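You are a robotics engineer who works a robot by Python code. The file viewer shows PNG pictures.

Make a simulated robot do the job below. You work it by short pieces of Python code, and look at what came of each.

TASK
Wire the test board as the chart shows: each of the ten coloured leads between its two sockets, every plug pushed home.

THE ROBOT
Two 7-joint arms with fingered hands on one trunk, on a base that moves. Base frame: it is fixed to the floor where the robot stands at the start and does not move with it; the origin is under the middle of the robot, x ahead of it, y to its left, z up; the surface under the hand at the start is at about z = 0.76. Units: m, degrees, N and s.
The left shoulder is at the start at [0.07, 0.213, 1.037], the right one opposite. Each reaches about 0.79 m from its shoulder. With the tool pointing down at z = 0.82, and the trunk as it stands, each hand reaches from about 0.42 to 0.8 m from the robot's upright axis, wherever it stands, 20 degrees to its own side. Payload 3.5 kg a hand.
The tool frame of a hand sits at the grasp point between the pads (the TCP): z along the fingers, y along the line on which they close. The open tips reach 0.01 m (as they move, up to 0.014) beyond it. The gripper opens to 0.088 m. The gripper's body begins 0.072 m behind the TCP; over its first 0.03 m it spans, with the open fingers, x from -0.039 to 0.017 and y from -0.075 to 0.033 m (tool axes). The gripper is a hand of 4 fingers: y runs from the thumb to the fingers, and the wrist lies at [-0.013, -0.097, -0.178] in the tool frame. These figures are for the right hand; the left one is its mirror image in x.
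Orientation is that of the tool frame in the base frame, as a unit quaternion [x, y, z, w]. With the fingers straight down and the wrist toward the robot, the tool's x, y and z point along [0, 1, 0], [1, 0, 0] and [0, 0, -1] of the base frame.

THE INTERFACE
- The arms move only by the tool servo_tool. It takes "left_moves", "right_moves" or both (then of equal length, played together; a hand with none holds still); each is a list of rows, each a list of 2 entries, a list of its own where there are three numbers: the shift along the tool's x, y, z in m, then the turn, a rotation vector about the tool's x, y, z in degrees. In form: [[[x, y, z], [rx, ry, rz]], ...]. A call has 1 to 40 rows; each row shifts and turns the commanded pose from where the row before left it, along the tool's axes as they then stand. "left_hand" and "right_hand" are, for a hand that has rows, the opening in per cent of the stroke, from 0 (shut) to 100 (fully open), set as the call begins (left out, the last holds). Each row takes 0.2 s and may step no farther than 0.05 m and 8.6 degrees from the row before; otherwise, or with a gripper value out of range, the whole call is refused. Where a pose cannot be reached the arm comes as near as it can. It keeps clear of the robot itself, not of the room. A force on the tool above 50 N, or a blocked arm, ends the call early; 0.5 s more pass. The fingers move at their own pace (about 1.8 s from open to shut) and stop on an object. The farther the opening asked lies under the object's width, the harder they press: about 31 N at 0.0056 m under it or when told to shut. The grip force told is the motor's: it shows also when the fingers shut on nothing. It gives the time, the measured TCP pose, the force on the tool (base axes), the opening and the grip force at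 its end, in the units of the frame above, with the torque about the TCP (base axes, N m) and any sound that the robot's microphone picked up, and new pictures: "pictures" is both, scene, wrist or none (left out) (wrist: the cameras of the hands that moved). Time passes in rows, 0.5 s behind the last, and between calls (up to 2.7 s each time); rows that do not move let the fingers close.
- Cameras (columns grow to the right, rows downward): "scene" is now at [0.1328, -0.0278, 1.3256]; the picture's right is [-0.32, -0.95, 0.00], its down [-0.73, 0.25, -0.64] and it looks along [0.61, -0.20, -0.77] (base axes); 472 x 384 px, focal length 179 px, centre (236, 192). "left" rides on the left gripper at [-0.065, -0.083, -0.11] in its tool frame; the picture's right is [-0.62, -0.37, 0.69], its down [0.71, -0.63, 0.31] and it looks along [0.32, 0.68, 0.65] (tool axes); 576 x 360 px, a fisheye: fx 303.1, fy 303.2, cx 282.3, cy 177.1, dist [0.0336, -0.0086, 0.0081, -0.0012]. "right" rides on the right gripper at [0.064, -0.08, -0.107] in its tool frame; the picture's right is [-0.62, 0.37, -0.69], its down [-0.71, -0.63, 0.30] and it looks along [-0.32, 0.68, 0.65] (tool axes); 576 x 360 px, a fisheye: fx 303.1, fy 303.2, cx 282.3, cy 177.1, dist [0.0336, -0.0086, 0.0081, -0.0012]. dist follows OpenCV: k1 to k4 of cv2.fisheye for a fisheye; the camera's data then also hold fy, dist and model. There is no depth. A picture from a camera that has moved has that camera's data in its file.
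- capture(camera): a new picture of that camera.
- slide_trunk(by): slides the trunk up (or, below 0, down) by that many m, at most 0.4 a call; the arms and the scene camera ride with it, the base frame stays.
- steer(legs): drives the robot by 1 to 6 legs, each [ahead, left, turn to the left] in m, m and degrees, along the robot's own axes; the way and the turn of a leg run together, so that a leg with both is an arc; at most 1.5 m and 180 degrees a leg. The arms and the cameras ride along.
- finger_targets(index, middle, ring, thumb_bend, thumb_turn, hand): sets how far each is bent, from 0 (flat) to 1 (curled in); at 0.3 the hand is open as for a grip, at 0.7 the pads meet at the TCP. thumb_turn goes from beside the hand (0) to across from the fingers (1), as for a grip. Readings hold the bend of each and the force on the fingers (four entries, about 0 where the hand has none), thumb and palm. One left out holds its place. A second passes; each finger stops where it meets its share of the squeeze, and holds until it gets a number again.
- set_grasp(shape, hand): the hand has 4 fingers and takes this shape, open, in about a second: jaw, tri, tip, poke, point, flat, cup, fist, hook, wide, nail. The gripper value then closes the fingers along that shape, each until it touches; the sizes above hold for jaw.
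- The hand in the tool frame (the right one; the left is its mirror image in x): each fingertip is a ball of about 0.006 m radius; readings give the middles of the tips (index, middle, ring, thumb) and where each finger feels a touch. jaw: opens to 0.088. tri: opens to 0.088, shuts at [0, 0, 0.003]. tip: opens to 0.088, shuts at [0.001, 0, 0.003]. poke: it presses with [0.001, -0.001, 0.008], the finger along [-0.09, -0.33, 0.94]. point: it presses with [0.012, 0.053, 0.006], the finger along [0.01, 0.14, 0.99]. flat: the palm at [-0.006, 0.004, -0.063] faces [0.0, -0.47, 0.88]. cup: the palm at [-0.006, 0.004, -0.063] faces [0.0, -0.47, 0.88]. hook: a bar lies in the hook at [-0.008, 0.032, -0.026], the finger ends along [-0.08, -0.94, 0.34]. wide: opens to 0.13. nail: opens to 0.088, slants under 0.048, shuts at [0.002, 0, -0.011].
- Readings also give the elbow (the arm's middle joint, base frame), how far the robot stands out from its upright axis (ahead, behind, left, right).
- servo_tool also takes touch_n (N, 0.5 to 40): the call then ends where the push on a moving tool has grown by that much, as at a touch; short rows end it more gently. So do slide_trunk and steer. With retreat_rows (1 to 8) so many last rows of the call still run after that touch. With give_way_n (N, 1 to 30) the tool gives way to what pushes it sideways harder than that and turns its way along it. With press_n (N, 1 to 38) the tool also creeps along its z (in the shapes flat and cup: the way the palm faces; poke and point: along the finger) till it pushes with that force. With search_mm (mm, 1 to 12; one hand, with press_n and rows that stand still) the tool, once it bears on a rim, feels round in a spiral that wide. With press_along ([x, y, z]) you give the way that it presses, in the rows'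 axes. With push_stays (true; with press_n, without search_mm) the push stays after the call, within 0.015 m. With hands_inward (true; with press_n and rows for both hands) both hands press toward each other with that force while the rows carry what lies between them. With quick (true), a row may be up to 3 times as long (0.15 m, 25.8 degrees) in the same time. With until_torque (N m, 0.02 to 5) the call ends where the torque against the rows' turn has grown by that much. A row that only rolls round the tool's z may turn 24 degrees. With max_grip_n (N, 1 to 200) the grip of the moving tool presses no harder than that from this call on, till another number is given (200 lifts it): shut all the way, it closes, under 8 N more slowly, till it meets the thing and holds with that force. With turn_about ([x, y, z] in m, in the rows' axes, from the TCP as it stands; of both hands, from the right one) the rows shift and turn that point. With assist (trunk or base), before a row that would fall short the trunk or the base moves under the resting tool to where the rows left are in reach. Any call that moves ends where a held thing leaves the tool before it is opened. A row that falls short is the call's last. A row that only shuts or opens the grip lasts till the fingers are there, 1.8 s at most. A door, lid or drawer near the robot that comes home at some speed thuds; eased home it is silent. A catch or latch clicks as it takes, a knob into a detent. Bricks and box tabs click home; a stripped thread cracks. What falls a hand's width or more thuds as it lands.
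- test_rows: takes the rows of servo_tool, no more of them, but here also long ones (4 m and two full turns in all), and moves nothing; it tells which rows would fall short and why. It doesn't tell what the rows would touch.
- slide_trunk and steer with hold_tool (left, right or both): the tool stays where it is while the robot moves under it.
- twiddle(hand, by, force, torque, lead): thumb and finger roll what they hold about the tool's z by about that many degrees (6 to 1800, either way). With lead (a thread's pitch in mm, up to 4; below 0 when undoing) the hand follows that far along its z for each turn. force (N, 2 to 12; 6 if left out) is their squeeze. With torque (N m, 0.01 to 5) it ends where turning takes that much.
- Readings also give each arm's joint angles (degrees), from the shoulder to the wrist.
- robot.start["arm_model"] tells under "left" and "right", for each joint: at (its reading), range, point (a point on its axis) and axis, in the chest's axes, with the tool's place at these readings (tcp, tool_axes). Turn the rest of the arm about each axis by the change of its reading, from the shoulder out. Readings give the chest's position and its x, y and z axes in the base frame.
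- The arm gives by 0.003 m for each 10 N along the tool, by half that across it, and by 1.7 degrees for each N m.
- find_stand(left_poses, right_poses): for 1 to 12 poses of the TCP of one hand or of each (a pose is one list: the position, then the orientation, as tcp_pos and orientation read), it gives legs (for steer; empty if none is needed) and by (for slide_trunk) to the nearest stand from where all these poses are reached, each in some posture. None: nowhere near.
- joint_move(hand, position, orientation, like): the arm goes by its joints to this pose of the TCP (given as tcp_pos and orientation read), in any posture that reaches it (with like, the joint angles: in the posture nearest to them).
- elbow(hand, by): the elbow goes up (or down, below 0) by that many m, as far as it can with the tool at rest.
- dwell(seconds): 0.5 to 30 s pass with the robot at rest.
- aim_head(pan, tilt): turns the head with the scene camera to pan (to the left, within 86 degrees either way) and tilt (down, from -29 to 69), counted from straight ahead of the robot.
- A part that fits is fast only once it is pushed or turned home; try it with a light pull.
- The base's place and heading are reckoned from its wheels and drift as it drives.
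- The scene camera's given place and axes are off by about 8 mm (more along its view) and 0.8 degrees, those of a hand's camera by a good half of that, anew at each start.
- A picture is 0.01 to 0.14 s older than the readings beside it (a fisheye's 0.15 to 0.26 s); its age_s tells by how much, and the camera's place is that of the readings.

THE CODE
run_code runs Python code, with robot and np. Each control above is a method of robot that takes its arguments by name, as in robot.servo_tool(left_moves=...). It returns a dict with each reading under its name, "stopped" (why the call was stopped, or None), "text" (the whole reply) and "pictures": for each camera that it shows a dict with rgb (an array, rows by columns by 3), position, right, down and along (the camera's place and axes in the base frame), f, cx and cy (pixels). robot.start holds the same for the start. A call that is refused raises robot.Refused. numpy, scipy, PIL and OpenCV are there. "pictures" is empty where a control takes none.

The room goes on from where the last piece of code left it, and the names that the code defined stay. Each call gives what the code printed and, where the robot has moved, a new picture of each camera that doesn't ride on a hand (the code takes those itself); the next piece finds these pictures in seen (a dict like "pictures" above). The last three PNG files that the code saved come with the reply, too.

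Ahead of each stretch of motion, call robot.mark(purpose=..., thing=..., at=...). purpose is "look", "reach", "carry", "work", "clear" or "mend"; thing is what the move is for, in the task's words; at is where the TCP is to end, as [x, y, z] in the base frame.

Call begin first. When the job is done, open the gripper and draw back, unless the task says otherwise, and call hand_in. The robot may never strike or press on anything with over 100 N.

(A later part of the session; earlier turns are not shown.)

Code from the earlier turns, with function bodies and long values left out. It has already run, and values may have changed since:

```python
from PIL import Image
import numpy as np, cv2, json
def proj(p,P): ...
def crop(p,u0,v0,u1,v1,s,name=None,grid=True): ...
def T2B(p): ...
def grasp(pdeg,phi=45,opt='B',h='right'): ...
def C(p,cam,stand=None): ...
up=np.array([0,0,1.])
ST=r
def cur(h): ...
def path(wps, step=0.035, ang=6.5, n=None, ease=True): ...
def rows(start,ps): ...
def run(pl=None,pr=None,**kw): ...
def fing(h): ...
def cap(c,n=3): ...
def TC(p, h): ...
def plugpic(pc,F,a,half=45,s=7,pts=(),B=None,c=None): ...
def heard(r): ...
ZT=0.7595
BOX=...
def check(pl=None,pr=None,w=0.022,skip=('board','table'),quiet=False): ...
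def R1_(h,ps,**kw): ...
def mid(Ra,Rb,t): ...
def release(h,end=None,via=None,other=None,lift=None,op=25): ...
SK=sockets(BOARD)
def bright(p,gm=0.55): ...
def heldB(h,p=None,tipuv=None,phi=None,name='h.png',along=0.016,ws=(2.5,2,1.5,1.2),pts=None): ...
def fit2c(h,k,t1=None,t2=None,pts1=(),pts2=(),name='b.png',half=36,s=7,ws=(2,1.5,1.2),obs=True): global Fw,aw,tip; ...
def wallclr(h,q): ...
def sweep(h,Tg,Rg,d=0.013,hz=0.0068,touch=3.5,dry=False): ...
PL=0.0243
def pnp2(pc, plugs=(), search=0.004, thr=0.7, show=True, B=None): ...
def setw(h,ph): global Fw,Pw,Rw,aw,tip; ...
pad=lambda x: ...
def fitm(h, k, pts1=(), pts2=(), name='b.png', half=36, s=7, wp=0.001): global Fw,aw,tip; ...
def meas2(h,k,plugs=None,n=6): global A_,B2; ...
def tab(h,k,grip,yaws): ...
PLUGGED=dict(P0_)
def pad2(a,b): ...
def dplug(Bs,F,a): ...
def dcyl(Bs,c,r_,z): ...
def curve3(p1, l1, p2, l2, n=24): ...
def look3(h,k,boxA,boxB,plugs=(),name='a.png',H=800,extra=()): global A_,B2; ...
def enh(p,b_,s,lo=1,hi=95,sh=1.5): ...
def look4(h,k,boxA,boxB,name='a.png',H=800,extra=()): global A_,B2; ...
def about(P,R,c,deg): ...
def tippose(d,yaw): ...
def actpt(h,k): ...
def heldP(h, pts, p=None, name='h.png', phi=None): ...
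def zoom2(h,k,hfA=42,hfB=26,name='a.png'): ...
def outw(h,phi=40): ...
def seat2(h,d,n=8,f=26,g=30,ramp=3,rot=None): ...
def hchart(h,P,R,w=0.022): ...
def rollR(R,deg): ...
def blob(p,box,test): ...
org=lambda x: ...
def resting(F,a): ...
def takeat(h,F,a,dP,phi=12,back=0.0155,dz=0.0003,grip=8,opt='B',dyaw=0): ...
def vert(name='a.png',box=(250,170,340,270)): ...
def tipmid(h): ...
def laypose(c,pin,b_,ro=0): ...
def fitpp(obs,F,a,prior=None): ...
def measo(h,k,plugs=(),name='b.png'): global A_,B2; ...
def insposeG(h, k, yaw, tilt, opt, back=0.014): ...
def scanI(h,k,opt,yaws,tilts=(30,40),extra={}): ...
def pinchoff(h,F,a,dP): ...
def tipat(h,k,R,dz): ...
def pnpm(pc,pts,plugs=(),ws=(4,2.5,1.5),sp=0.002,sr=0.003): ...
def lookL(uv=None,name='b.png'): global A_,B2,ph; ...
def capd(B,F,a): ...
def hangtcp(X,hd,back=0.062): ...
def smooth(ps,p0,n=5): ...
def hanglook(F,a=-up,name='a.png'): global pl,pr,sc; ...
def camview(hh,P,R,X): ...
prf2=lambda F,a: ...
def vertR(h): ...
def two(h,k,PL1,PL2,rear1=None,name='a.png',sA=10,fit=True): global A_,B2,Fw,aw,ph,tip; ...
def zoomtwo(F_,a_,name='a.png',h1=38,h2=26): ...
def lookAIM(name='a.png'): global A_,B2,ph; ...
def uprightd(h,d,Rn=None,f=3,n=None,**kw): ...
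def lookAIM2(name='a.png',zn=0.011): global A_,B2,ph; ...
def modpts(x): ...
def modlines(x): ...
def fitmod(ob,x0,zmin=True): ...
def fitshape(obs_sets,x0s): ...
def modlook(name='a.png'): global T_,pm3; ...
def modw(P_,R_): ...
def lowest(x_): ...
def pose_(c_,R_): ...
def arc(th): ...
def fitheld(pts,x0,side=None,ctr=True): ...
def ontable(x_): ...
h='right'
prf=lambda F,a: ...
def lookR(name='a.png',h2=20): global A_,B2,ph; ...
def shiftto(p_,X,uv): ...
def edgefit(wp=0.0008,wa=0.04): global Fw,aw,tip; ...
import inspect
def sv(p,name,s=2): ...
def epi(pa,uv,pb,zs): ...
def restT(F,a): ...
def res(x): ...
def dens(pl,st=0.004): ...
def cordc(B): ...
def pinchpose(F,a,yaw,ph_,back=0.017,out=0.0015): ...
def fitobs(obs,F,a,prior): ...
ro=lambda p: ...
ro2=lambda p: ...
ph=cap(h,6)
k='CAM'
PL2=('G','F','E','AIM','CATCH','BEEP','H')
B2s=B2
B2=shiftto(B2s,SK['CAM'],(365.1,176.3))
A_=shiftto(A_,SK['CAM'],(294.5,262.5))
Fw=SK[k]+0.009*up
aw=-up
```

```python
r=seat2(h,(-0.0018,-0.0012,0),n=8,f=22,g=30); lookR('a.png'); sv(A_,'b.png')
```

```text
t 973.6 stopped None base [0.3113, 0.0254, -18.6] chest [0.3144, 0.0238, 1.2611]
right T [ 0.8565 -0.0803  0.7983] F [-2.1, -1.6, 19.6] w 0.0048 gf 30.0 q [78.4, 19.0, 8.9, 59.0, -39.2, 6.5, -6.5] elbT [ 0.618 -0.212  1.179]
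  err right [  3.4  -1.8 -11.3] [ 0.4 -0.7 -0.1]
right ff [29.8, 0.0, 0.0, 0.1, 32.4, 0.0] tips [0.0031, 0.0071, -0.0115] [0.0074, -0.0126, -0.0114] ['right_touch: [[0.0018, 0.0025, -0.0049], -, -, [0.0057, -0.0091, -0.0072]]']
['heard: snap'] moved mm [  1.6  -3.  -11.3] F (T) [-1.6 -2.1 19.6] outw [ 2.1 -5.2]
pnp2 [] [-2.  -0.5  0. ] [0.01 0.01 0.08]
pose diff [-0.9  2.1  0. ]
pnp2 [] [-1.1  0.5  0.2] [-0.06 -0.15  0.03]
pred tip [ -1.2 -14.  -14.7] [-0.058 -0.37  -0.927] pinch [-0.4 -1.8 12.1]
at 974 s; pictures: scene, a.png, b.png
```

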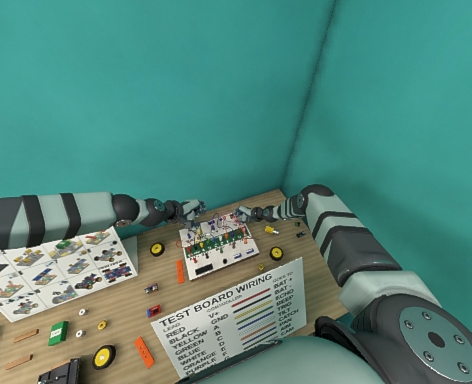

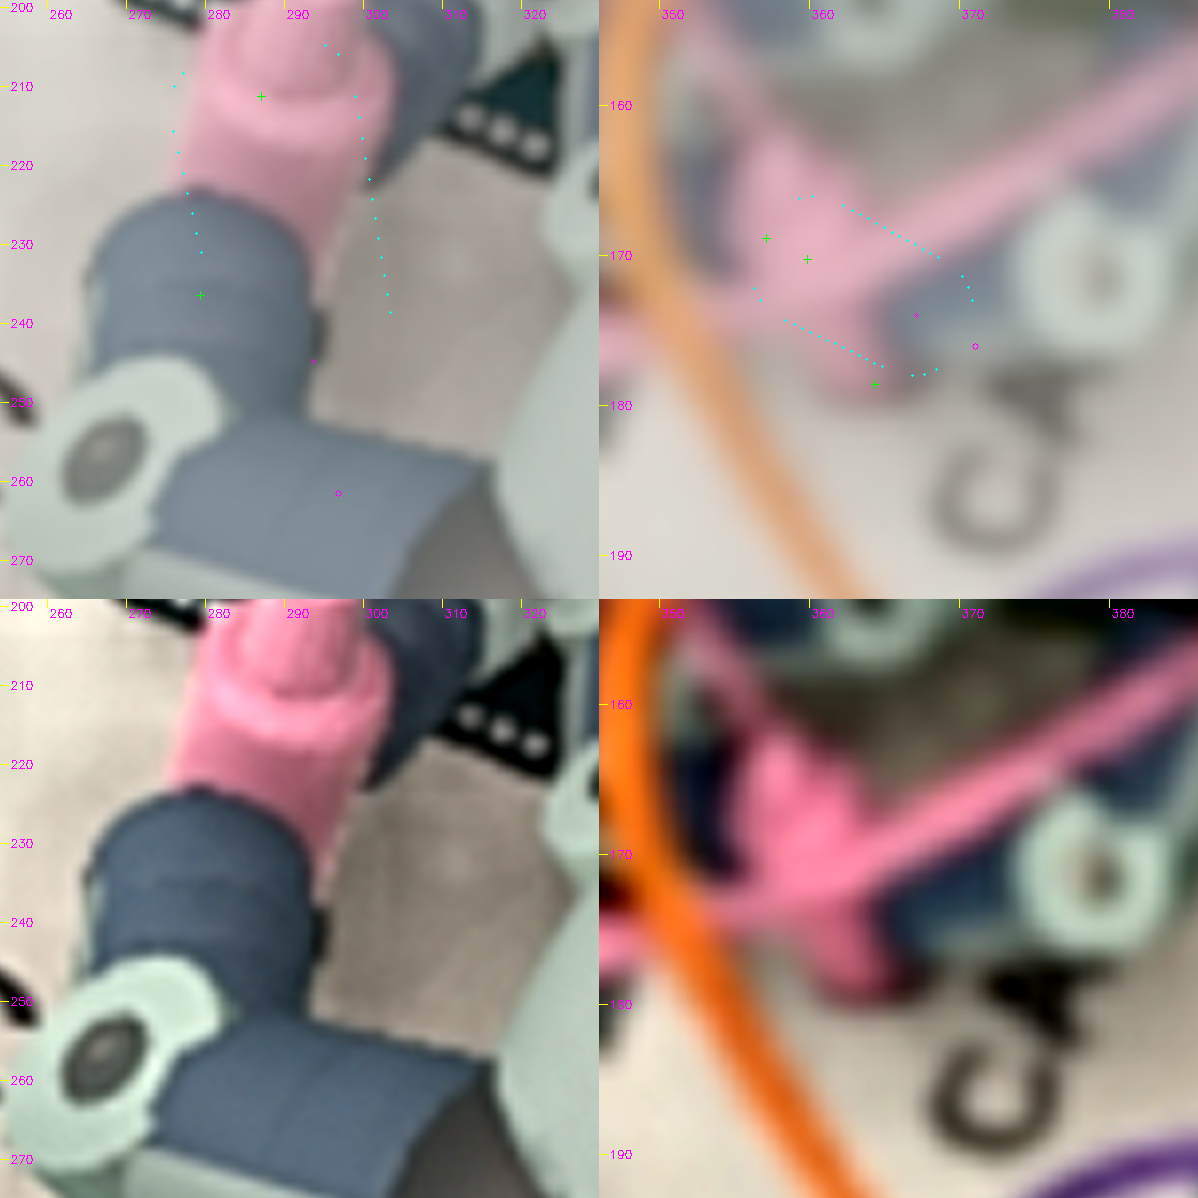

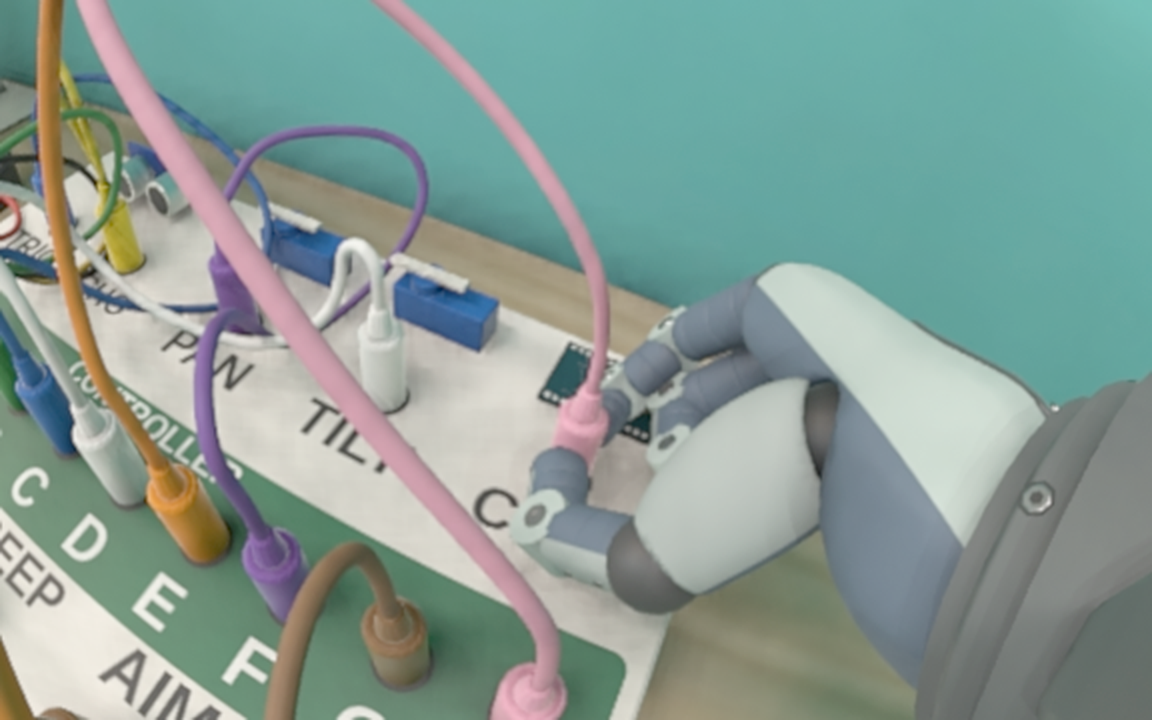

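```python
PLUGGED['CAM']='pink'
P,R=cur(h); end=(np.array([0.825,-0.175,0.885]),grasp(95,35,'A'))
pt=path([(P+0.008*up,R),(P+0.008*up-0.012*R[:,2]+0.018*up,R),end],step=0.02); check(pr=pt,w=0.022)
t=robot.test_rows(right_moves=rows(cur(h),pt))['text']; print(t[:30])
if t.startswith('every'):
    ps=release(h,end,lift=0.008)
    r=R1_(h,ps,right_hand=25); fing(h); print(heard(r))
ph=cap(h,8); A_=pnp2(C(ph,h),('G','H','F','E','TILT','CAM','CATCH')); B2=pnp2(C(cap('left',10),'left'),PL2); sc=C(cap('scene',10),'scene')
sv(A_,'a.png'); Image.fromarray(crop(bright(B2),230,110,520,360,4)).save('b.png')
```

```text
right 8 rows; near: {'CAM': 0.008} end q [ 97.  30.  -4.  74. -48.  -4. -14.] 
arm gap 0.161
every row is in reach
right fi
t 974.3 stopped None base [0.3114, 0.0254, -18.6] chest [0.3164, 0.0222, 1.2601]
right T [ 0.8559 -0.0802  0.7981] F [2.2, -1.6, 4.7] w 0.0035 gf 30.1 q [79.6, 19.1, 8.5, 61.0, -38.8, 7.1, -7.0] elbT [ 0.617 -0.212  1.18 ]
  err right [-0.6  0.2 -8.2] [-0.3  0.4  0.1]
right ff [28.7, 0.0, 0.0, 0.0, 26.9, 0.1] tips [0.0034, 0.0066, -0.0098] [0.0063, -0.0123, -0.0104] ['right_touch: [[0.0025, 0.0029, -0.006], -, -, [0.0048, -0.0085, -0.0083]]']
t 976.9 stopped None base [0.3113, 0.0254, -18.6] chest [0.3167, 0.0217, 1.2602]
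right T [ 0.8231 -0.1733  0.8829] F [0.0, -0.7, -0.3] w 0.0227 gf 0.1 q [97.7, 30.1, -4.4, 76.0, -47.4, -3.0, -15.5] elbT [ 0.604 -0.27   1.265]
  err right [-1.9  1.7 -2.1] [-0.1  0.4  0.1]
right ff [0.0, 0.1, 0.1, 0.0, 0.1, 0.0] tips [0.0015, 0.0175, -0.0102] [0.0017, -0.018, -0.0107] []
[]
pnp2 [] [-1.6 -0.7  0.5] [ 0.09 -0.18 -0.05]
pnp2 [] [-1.4  0.7  0.2] [-0.04 -0.08  0.13]
at 977 s; pictures: scene, a.png, b.png
```

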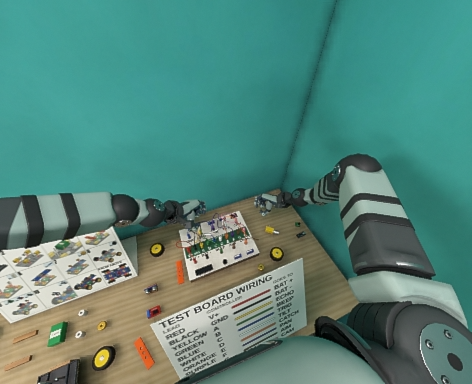

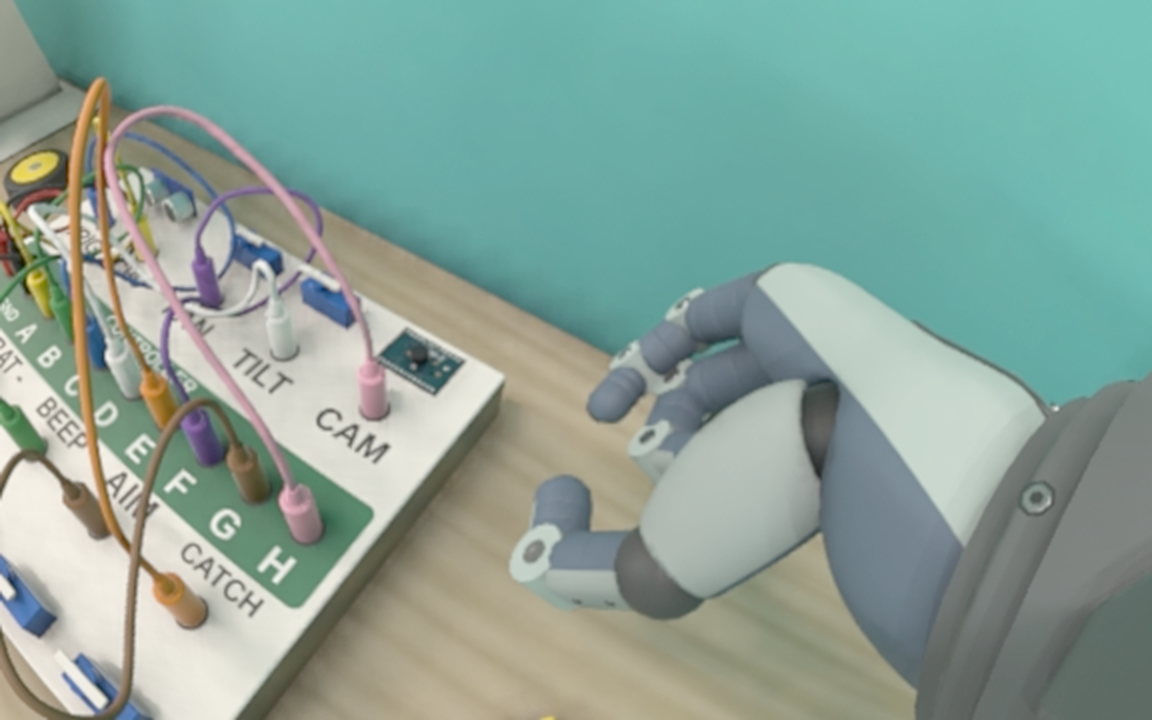

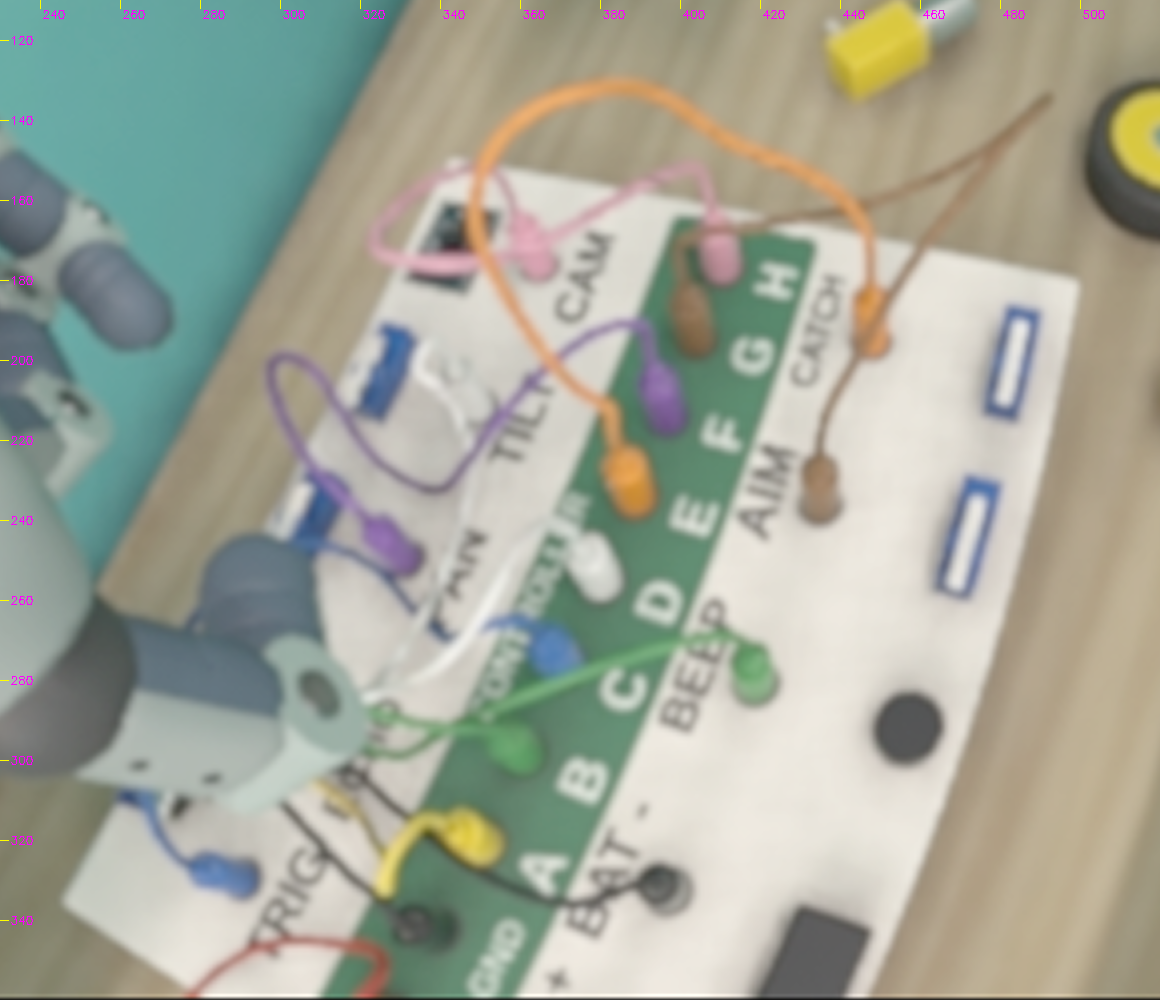

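```python
def sheet(p,names,name,cols=5,size=260):
    ims=[]
    for n_ in names:
        F_=SK[n_]+0.0003*up; c=proj(p,F_+0.012*up); hf=max(12,303/np.linalg.norm(F_-p['position'])*0.024)
        im=plugpic(bright(p),F_,-up,hf,size/2/hf,c=c,pts=[F_+PL*up]); im=cv2.resize(im,(size,size)); cv2.putText(im,n_+' '+PLUGGED[n_],(5,size-8),0,0.6,(255,0,0),2); ims.append(im)
    while len(ims)%cols: ims.append(np.zeros_like(ims[0]))
    Image.fromarray(np.vstack([np.hstack(ims[i:i+cols]) for i in range(0,len(ims),cols)])).save(name)
sheet(A_,['CAM','H','G','F','E','CATCH','AIM','TILT','PAN','D','C','BEEP'],'a.png',cols=4,size=300)
Image.fromarray(crop(bright(sc),140,245,330,384,6)).save('b.png')
```

```text
at 977 s; pictures: a.png, b.png
```

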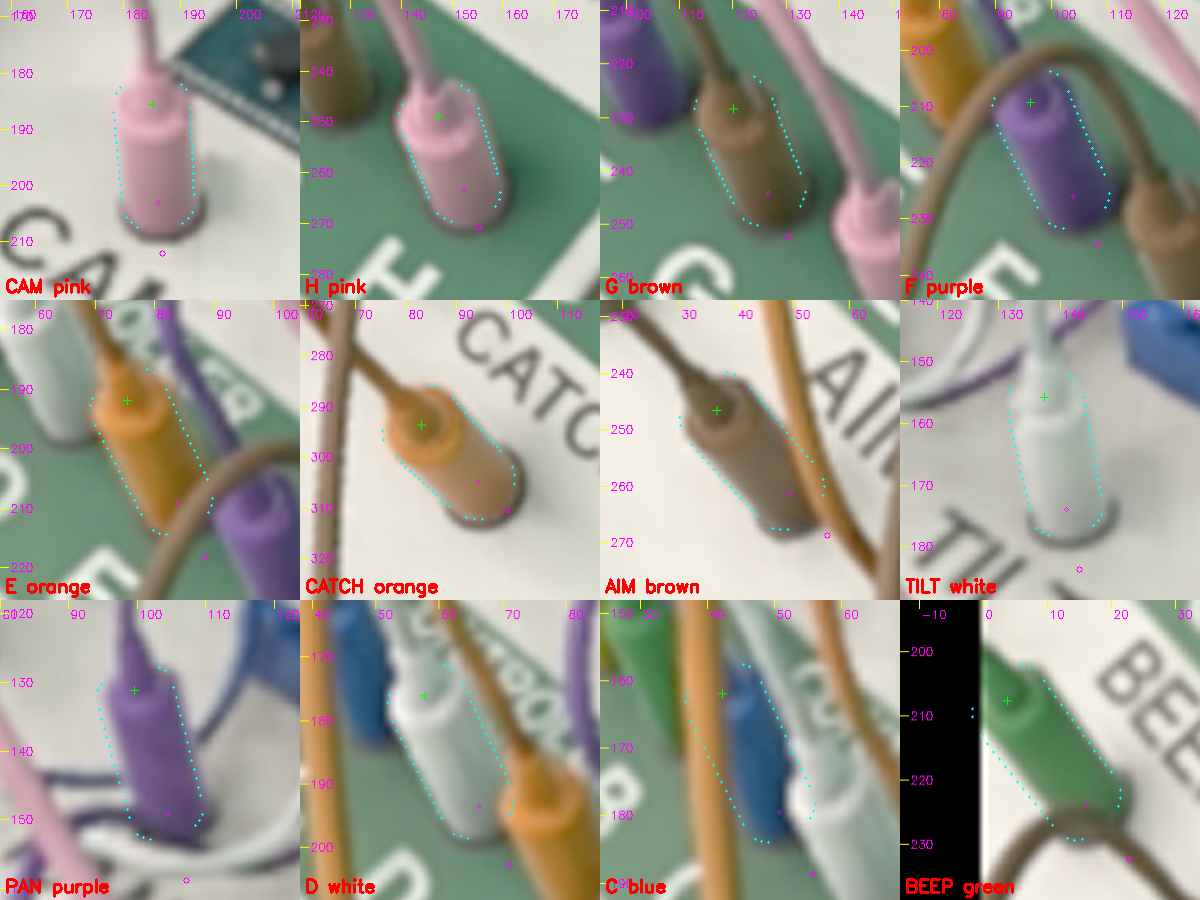

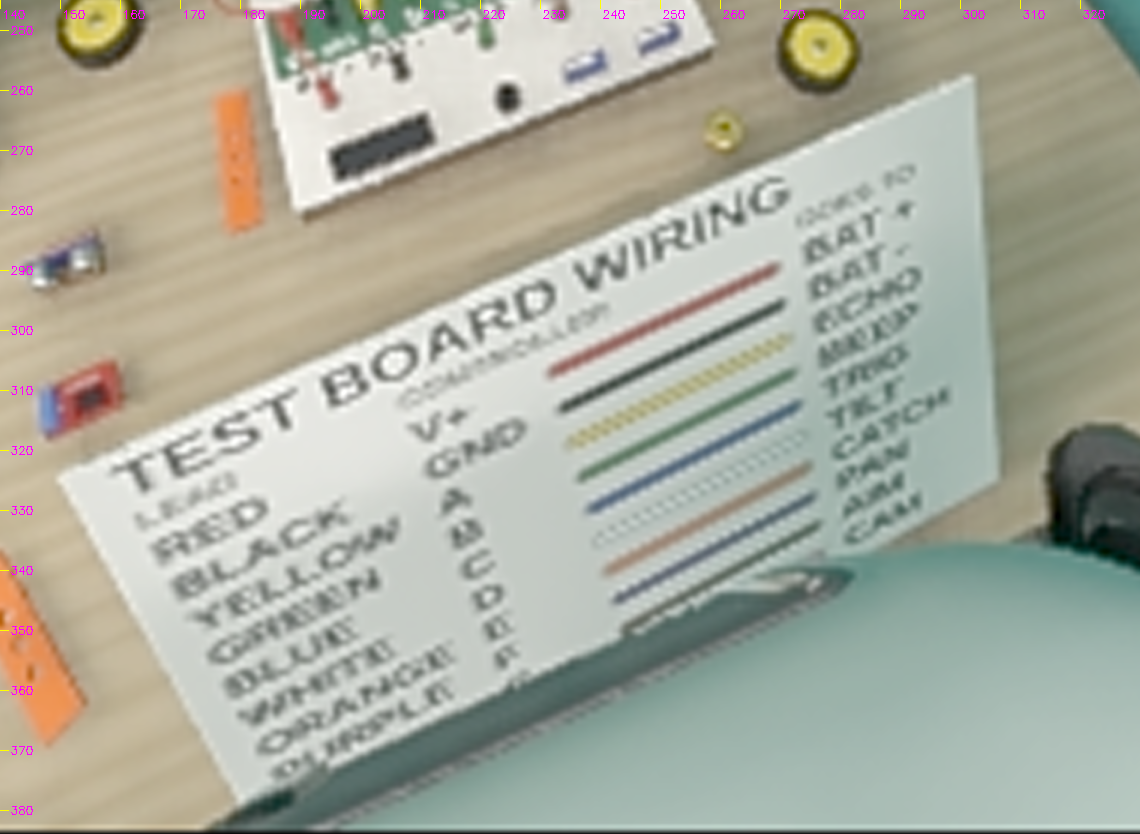

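```python
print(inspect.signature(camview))
pl0=cap('left',1); t_=TC(pl0,'left'); Pl,Rl=cur('left')
def camat(P,R):
    q=dict(B2); q['position']=P+R@t_['position']
    for e in ('right','down','along'): q[e]=R@t_[e]
    return q
LEFT=['V+','GND','A','B','BAT+','BAT-','TRIG','ECHO']
print(np.round(camat(Pl,Rl)['position'],3),np.round(B2['position'],3))
for P_,hd,ti in (([0.78,0.25,0.93],-100,35),([0.78,0.27,0.94],-110,35),([0.78,0.27,0.94],-120,30),([0.78,0.26,0.95],-115,25),([0.76,0.26,0.95],-120,25)):
    P_=np.array(P_); R_=grasp(hd,ti,'A','left'); q=camat(P_,R_)
    print(P_,hd,ti,'cam',np.round(q['position'],3),[tuple(np.round(proj(q,SK[n_]+0.012*up)).astype(int).tolist()) for n_ in LEFT])
    ps=path([(Pl,Rl),((Pl+P_)/2+np.array([0,0.02,0.03]),mid(Rl,R_,0.5)),(P_,R_)]); check(pl=ps,w=0.088)
```

```text
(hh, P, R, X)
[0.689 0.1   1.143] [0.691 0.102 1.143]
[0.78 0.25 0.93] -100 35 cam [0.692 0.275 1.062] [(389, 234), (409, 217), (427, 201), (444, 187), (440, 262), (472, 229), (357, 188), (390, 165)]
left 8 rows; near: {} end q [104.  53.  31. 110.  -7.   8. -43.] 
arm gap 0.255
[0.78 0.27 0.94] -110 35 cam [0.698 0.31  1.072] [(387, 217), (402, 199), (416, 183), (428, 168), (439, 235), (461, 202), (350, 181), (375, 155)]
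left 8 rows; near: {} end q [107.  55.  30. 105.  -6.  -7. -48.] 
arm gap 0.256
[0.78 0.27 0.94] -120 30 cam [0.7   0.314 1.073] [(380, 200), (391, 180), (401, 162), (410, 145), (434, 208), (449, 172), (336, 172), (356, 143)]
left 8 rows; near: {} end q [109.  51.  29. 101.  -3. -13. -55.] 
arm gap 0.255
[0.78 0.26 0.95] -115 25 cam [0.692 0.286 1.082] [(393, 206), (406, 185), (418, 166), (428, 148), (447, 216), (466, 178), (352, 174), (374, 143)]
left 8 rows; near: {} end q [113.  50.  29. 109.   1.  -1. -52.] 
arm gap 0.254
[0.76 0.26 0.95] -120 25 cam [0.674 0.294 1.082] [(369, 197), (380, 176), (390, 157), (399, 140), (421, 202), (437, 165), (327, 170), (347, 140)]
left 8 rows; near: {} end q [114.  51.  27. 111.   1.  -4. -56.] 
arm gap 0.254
at 977 s; pictures: none, as the robot has not moved
```

```python
Pl,Rl=cur('left'); Pr,Rr=cur('right')
El=(np.array([0.775,0.29,0.93]),grasp(-110,42,'A','left')); Er=(np.array([0.80,-0.205,0.955]),grasp(92,28,'A'))
pl=path([(Pl,Rl),((Pl+El[0])/2+np.array([0,0.02,0.03]),mid(Rl,El[1],0.5)),El],n=10); pr=path([(Pr,Rr),Er],n=10)
check(pl=pl,pr=pr,w=0.088)
t=robot.test_rows(left_moves=rows(cur('left'),pl),right_moves=rows(cur('right'),pr))['text']; print(t[:200])
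```

```text
left 10 rows; near: {} end q [101.  58.  31.  99. -11. -17. -48.] 
right 10 rows; near: {} end q [118.  29. -17.  95. -43.   0. -20.] 
arm gap 0.253
every row is in reach
left fingertips at the last pose, as now bent (base frame): [[0.849, 0.059, 0.939], [0.842, 0.096, 0.956], [0.848, 0.109, 0.951], [0.81, 0.087, 0.939]]
right fingertips at the la
at 977 s; pictures: scene
```

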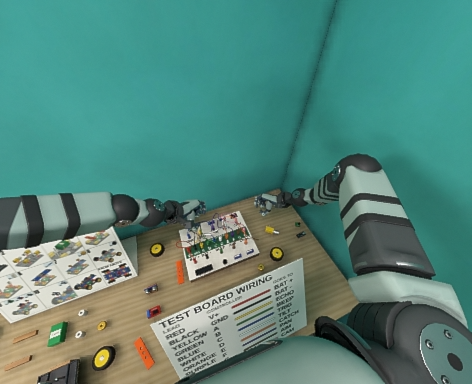

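```python
robot.mark(purpose='clear',thing='both hands away from the wired test board',at=list(T2B(Er[0])))
r=run(pl=pl,pr=pr,left_hand=100,right_hand=100); print(heard(r))
L_=pnp2(C(cap('left',10),'left'),('V+','A','BAT+','BAT-','TRIG','BEEP')); sc=C(cap('scene',10),'scene')
sheet(L_,LEFT,'a.png',cols=4,size=300); sv(L_,'b.png')
```

```text
t 979.6 stopped None base [0.3113, 0.0254, -18.6] chest [0.3165, 0.0218, 1.2596]
left T [0.7736 0.2902 0.9327] F [0.4, 1.0, 0.9] w 0.088 gf 0.1 q [102.9, 58.4, 29.5, 100.0, -11.4, -16.4, -47.8] elbT [0.554 0.553 1.272]
right T [ 0.8002 -0.2052  0.9561] F [-1.2, -0.6, -1.2] w 0.0814 gf 0.1 q [119.2, 29.0, -17.0, 96.1, -43.3, 0.6, -20.4] elbT [ 0.583 -0.269  1.36 ]
  err left [-1.4  0.2  2.7] [ 0.  -0.2  0.1]
  err right [ 0.2 -0.2  1.1] [ 0.1  0.1 -0.2]
[]
pnp2 [] [-0.2 -0.5  0.5] [ 0.05 -0.05 -0.03]
at 982 s; pictures: scene, a.png, b.png
```

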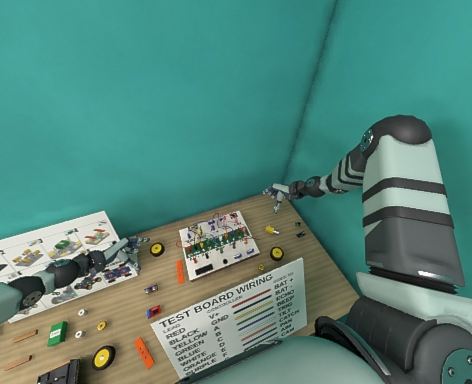

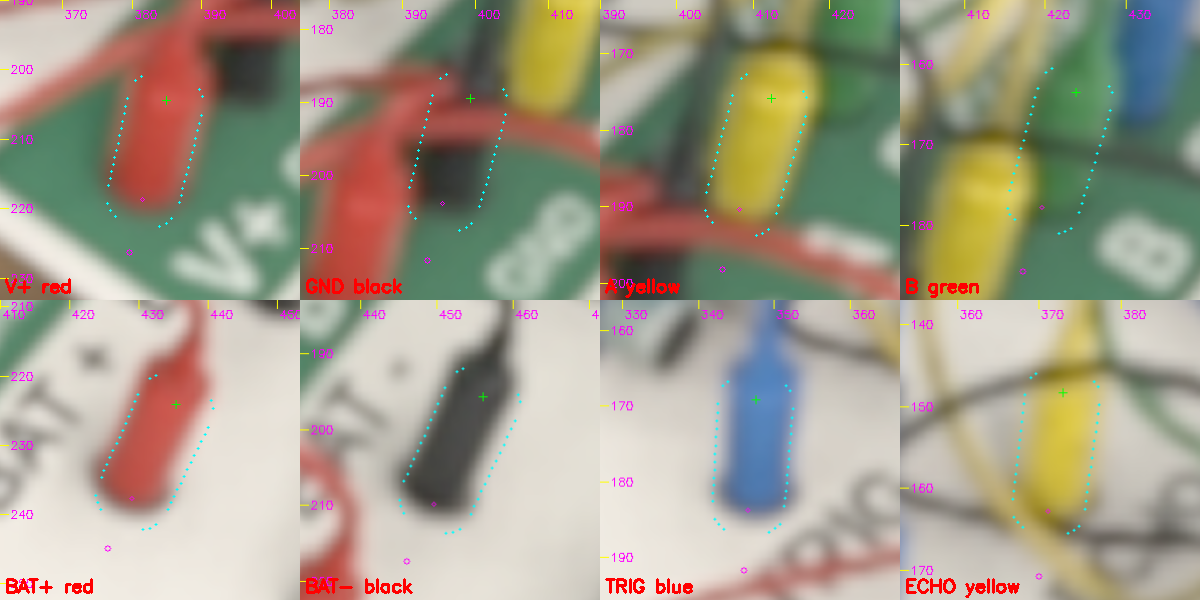

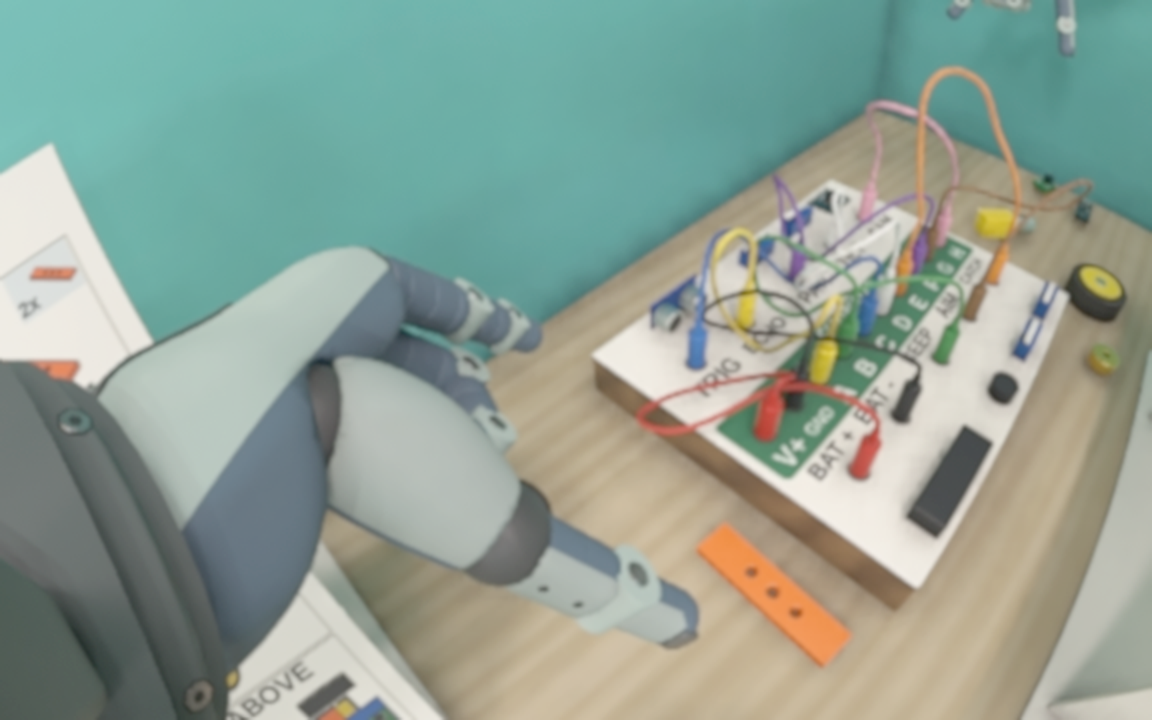

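```python
L2=shiftto(L_,SK['A'],proj(L_,SK['A'])+np.array([-0.3,-2.8]))
L2=pnpm(L2,[],plugs=('BEEP','AIM','CATCH','E','CAM','H'),ws=(2.5,1.5,1.2))
sheet(L2,LEFT+['BEEP','C','AIM','E'],'a.png',cols=4,size=300)
Image.fromarray(crop(bright(L_),310,105,520,260,6,grid=False)).save('b.png')
s0=robot.start['pictures']['scene']; 
Image.fromarray(np.hstack([cv2.resize(np.asarray(s0['rgb']).astype(np.uint8),None,fx=2,fy=2,interpolation=cv2.INTER_CUBIC),cv2.resize(np.asarray(sc['rgb']).astype(np.uint8),None,fx=2,fy=2,interpolation=cv2.INTER_CUBIC)])).save('c.png')
```

```text
pnpm shift [-0.1  1.   1.5] [ 0.04 -0.02 -0.07] []
at 982 s; pictures: a.png, b.png, c.png
```

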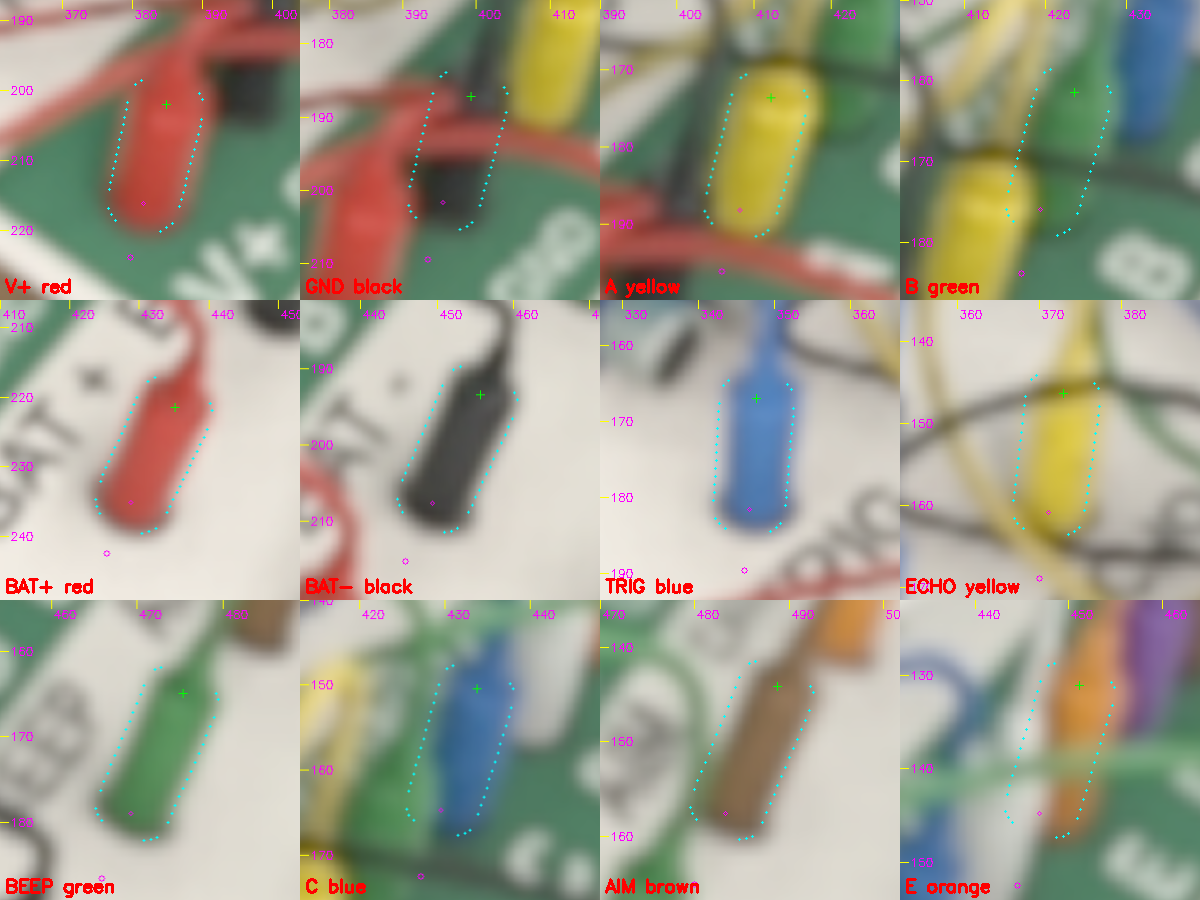

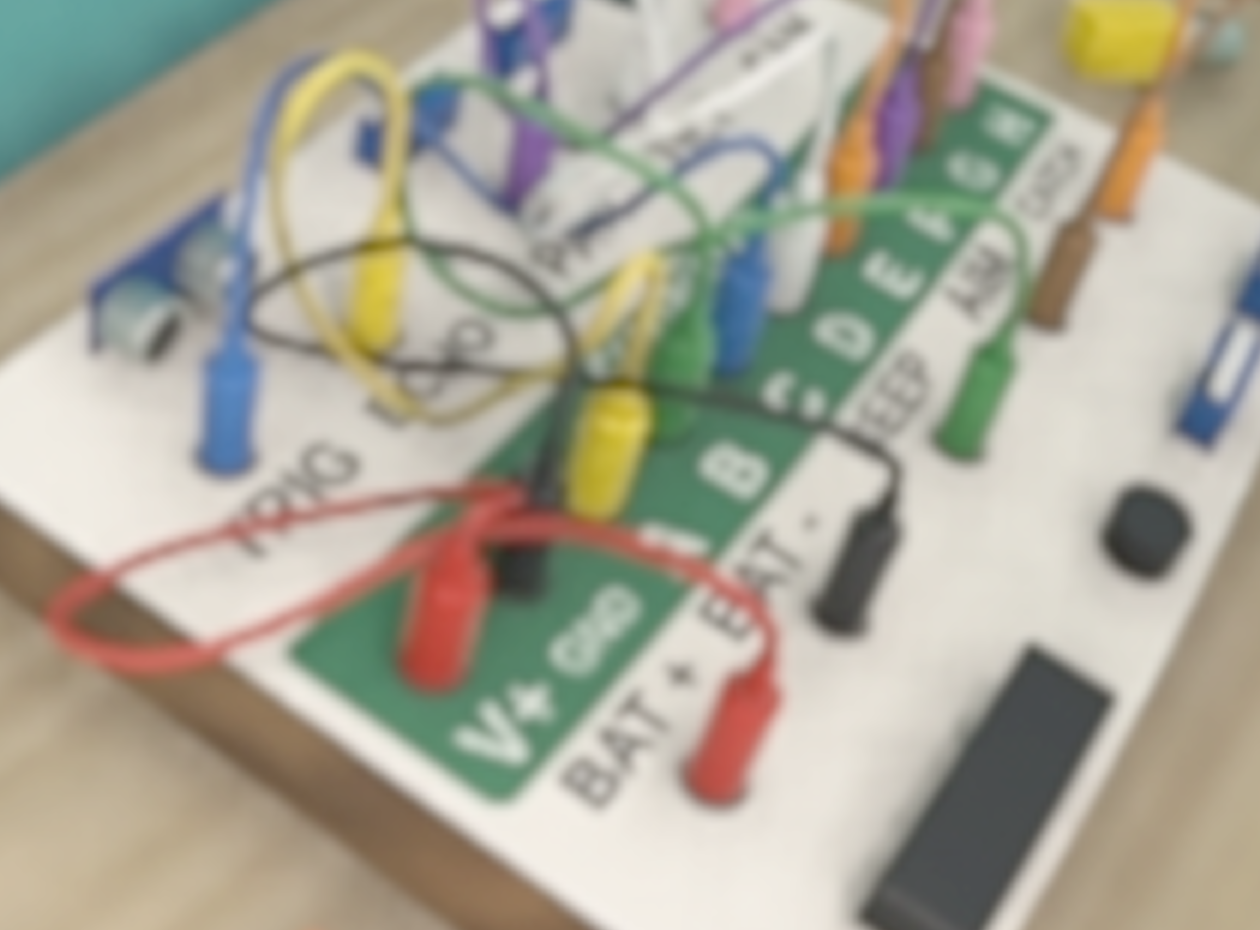

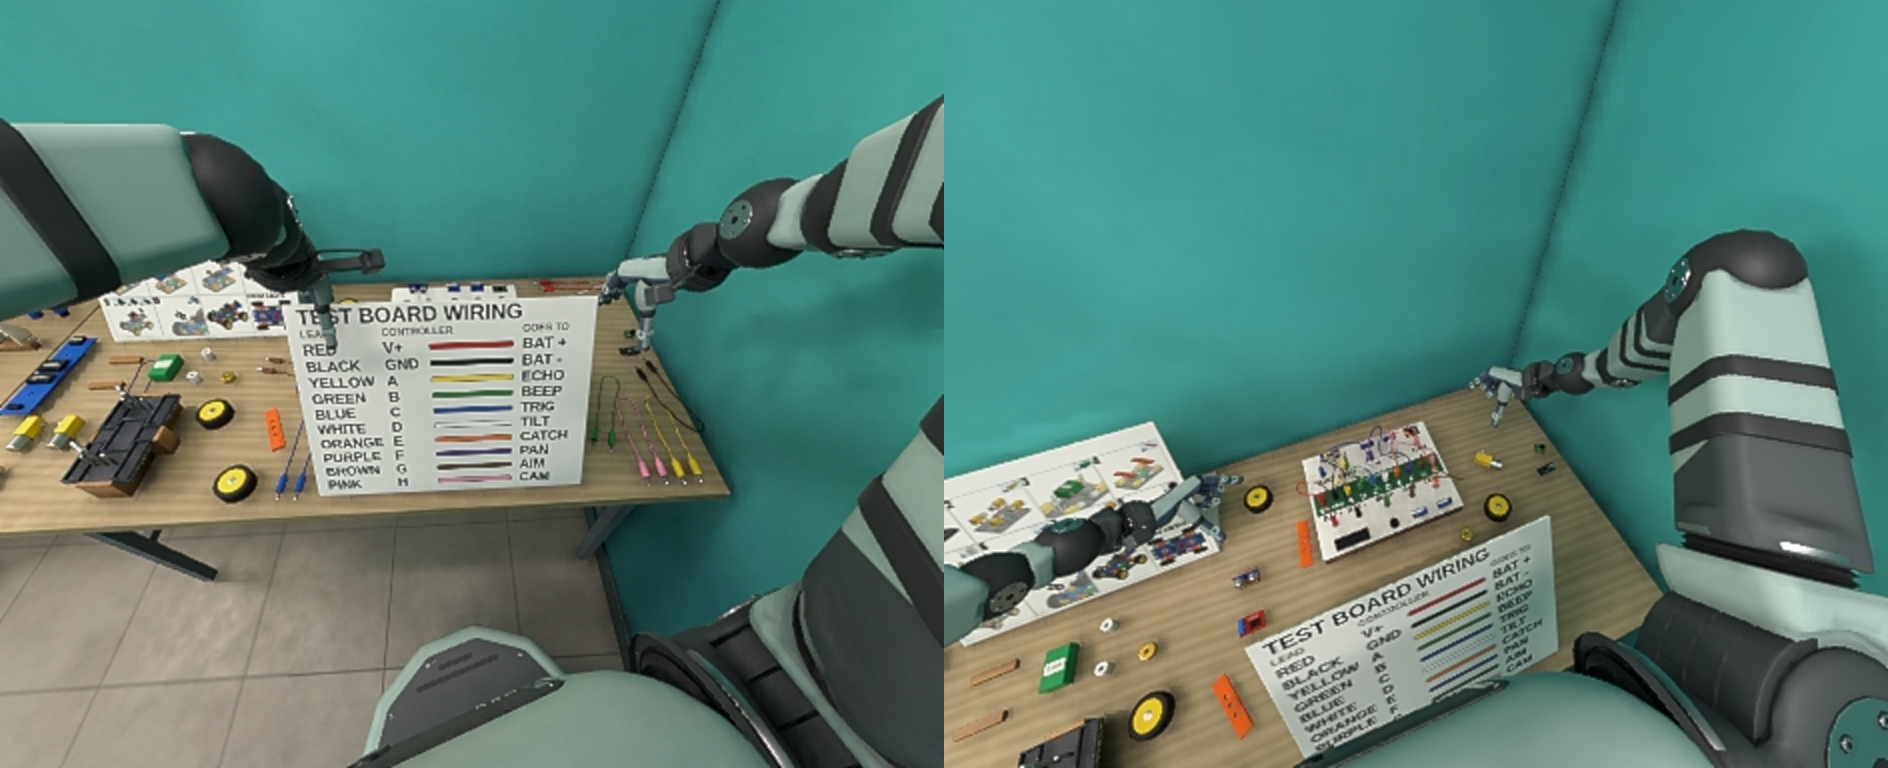

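```python
u0,v0,s=90,195,6
im=crop(bright(sc),u0,v0,320,330,s,grid=False).copy()
for n_ in ('motorR','wheelR','gearR','pcb1','pcb2','wheelB','strip','sonar2','redmod','board'):
    a,b,c,d,z=BOX[n_]; z=z if n_=='board' else (z+ZT)/2
    pts=np.array([(proj(sc,np.array([x,y,z]))-[u0,v0])*s for x,y in ((a,c),(a,d),(b,d),(b,c))]).astype(np.int32)
    cv2.polylines(im,[pts],True,(255,0,255),1)
Image.fromarray(im).save('a.png'); print(ST['left_contact_force'],ST['right_contact_force'],len(PLUGGED))
```

```text
[0.4, 1.0, 0.9] [-1.2, -0.6, -1.2] 20
at 982 s; pictures: a.png
```

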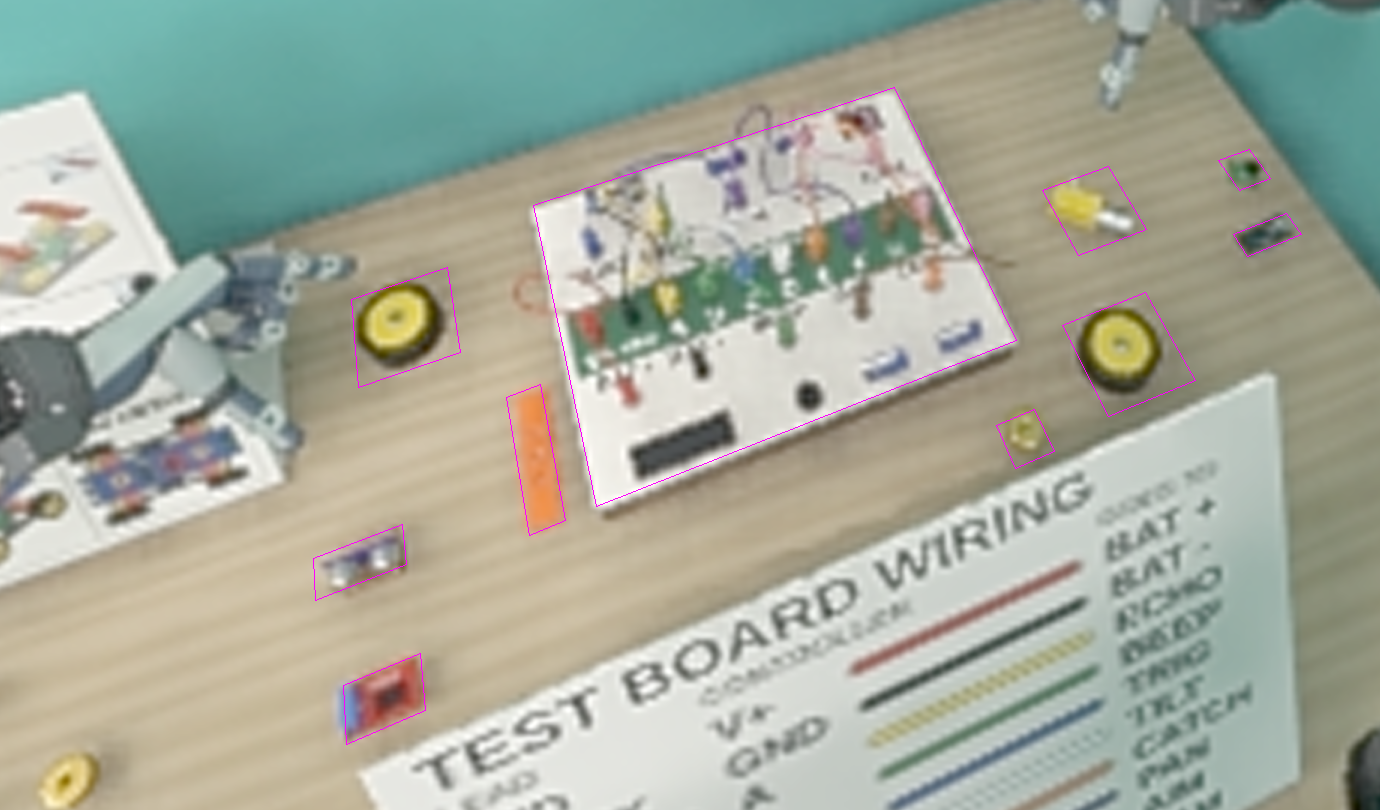

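Request:
hand_in()

```text
Handed in.
```

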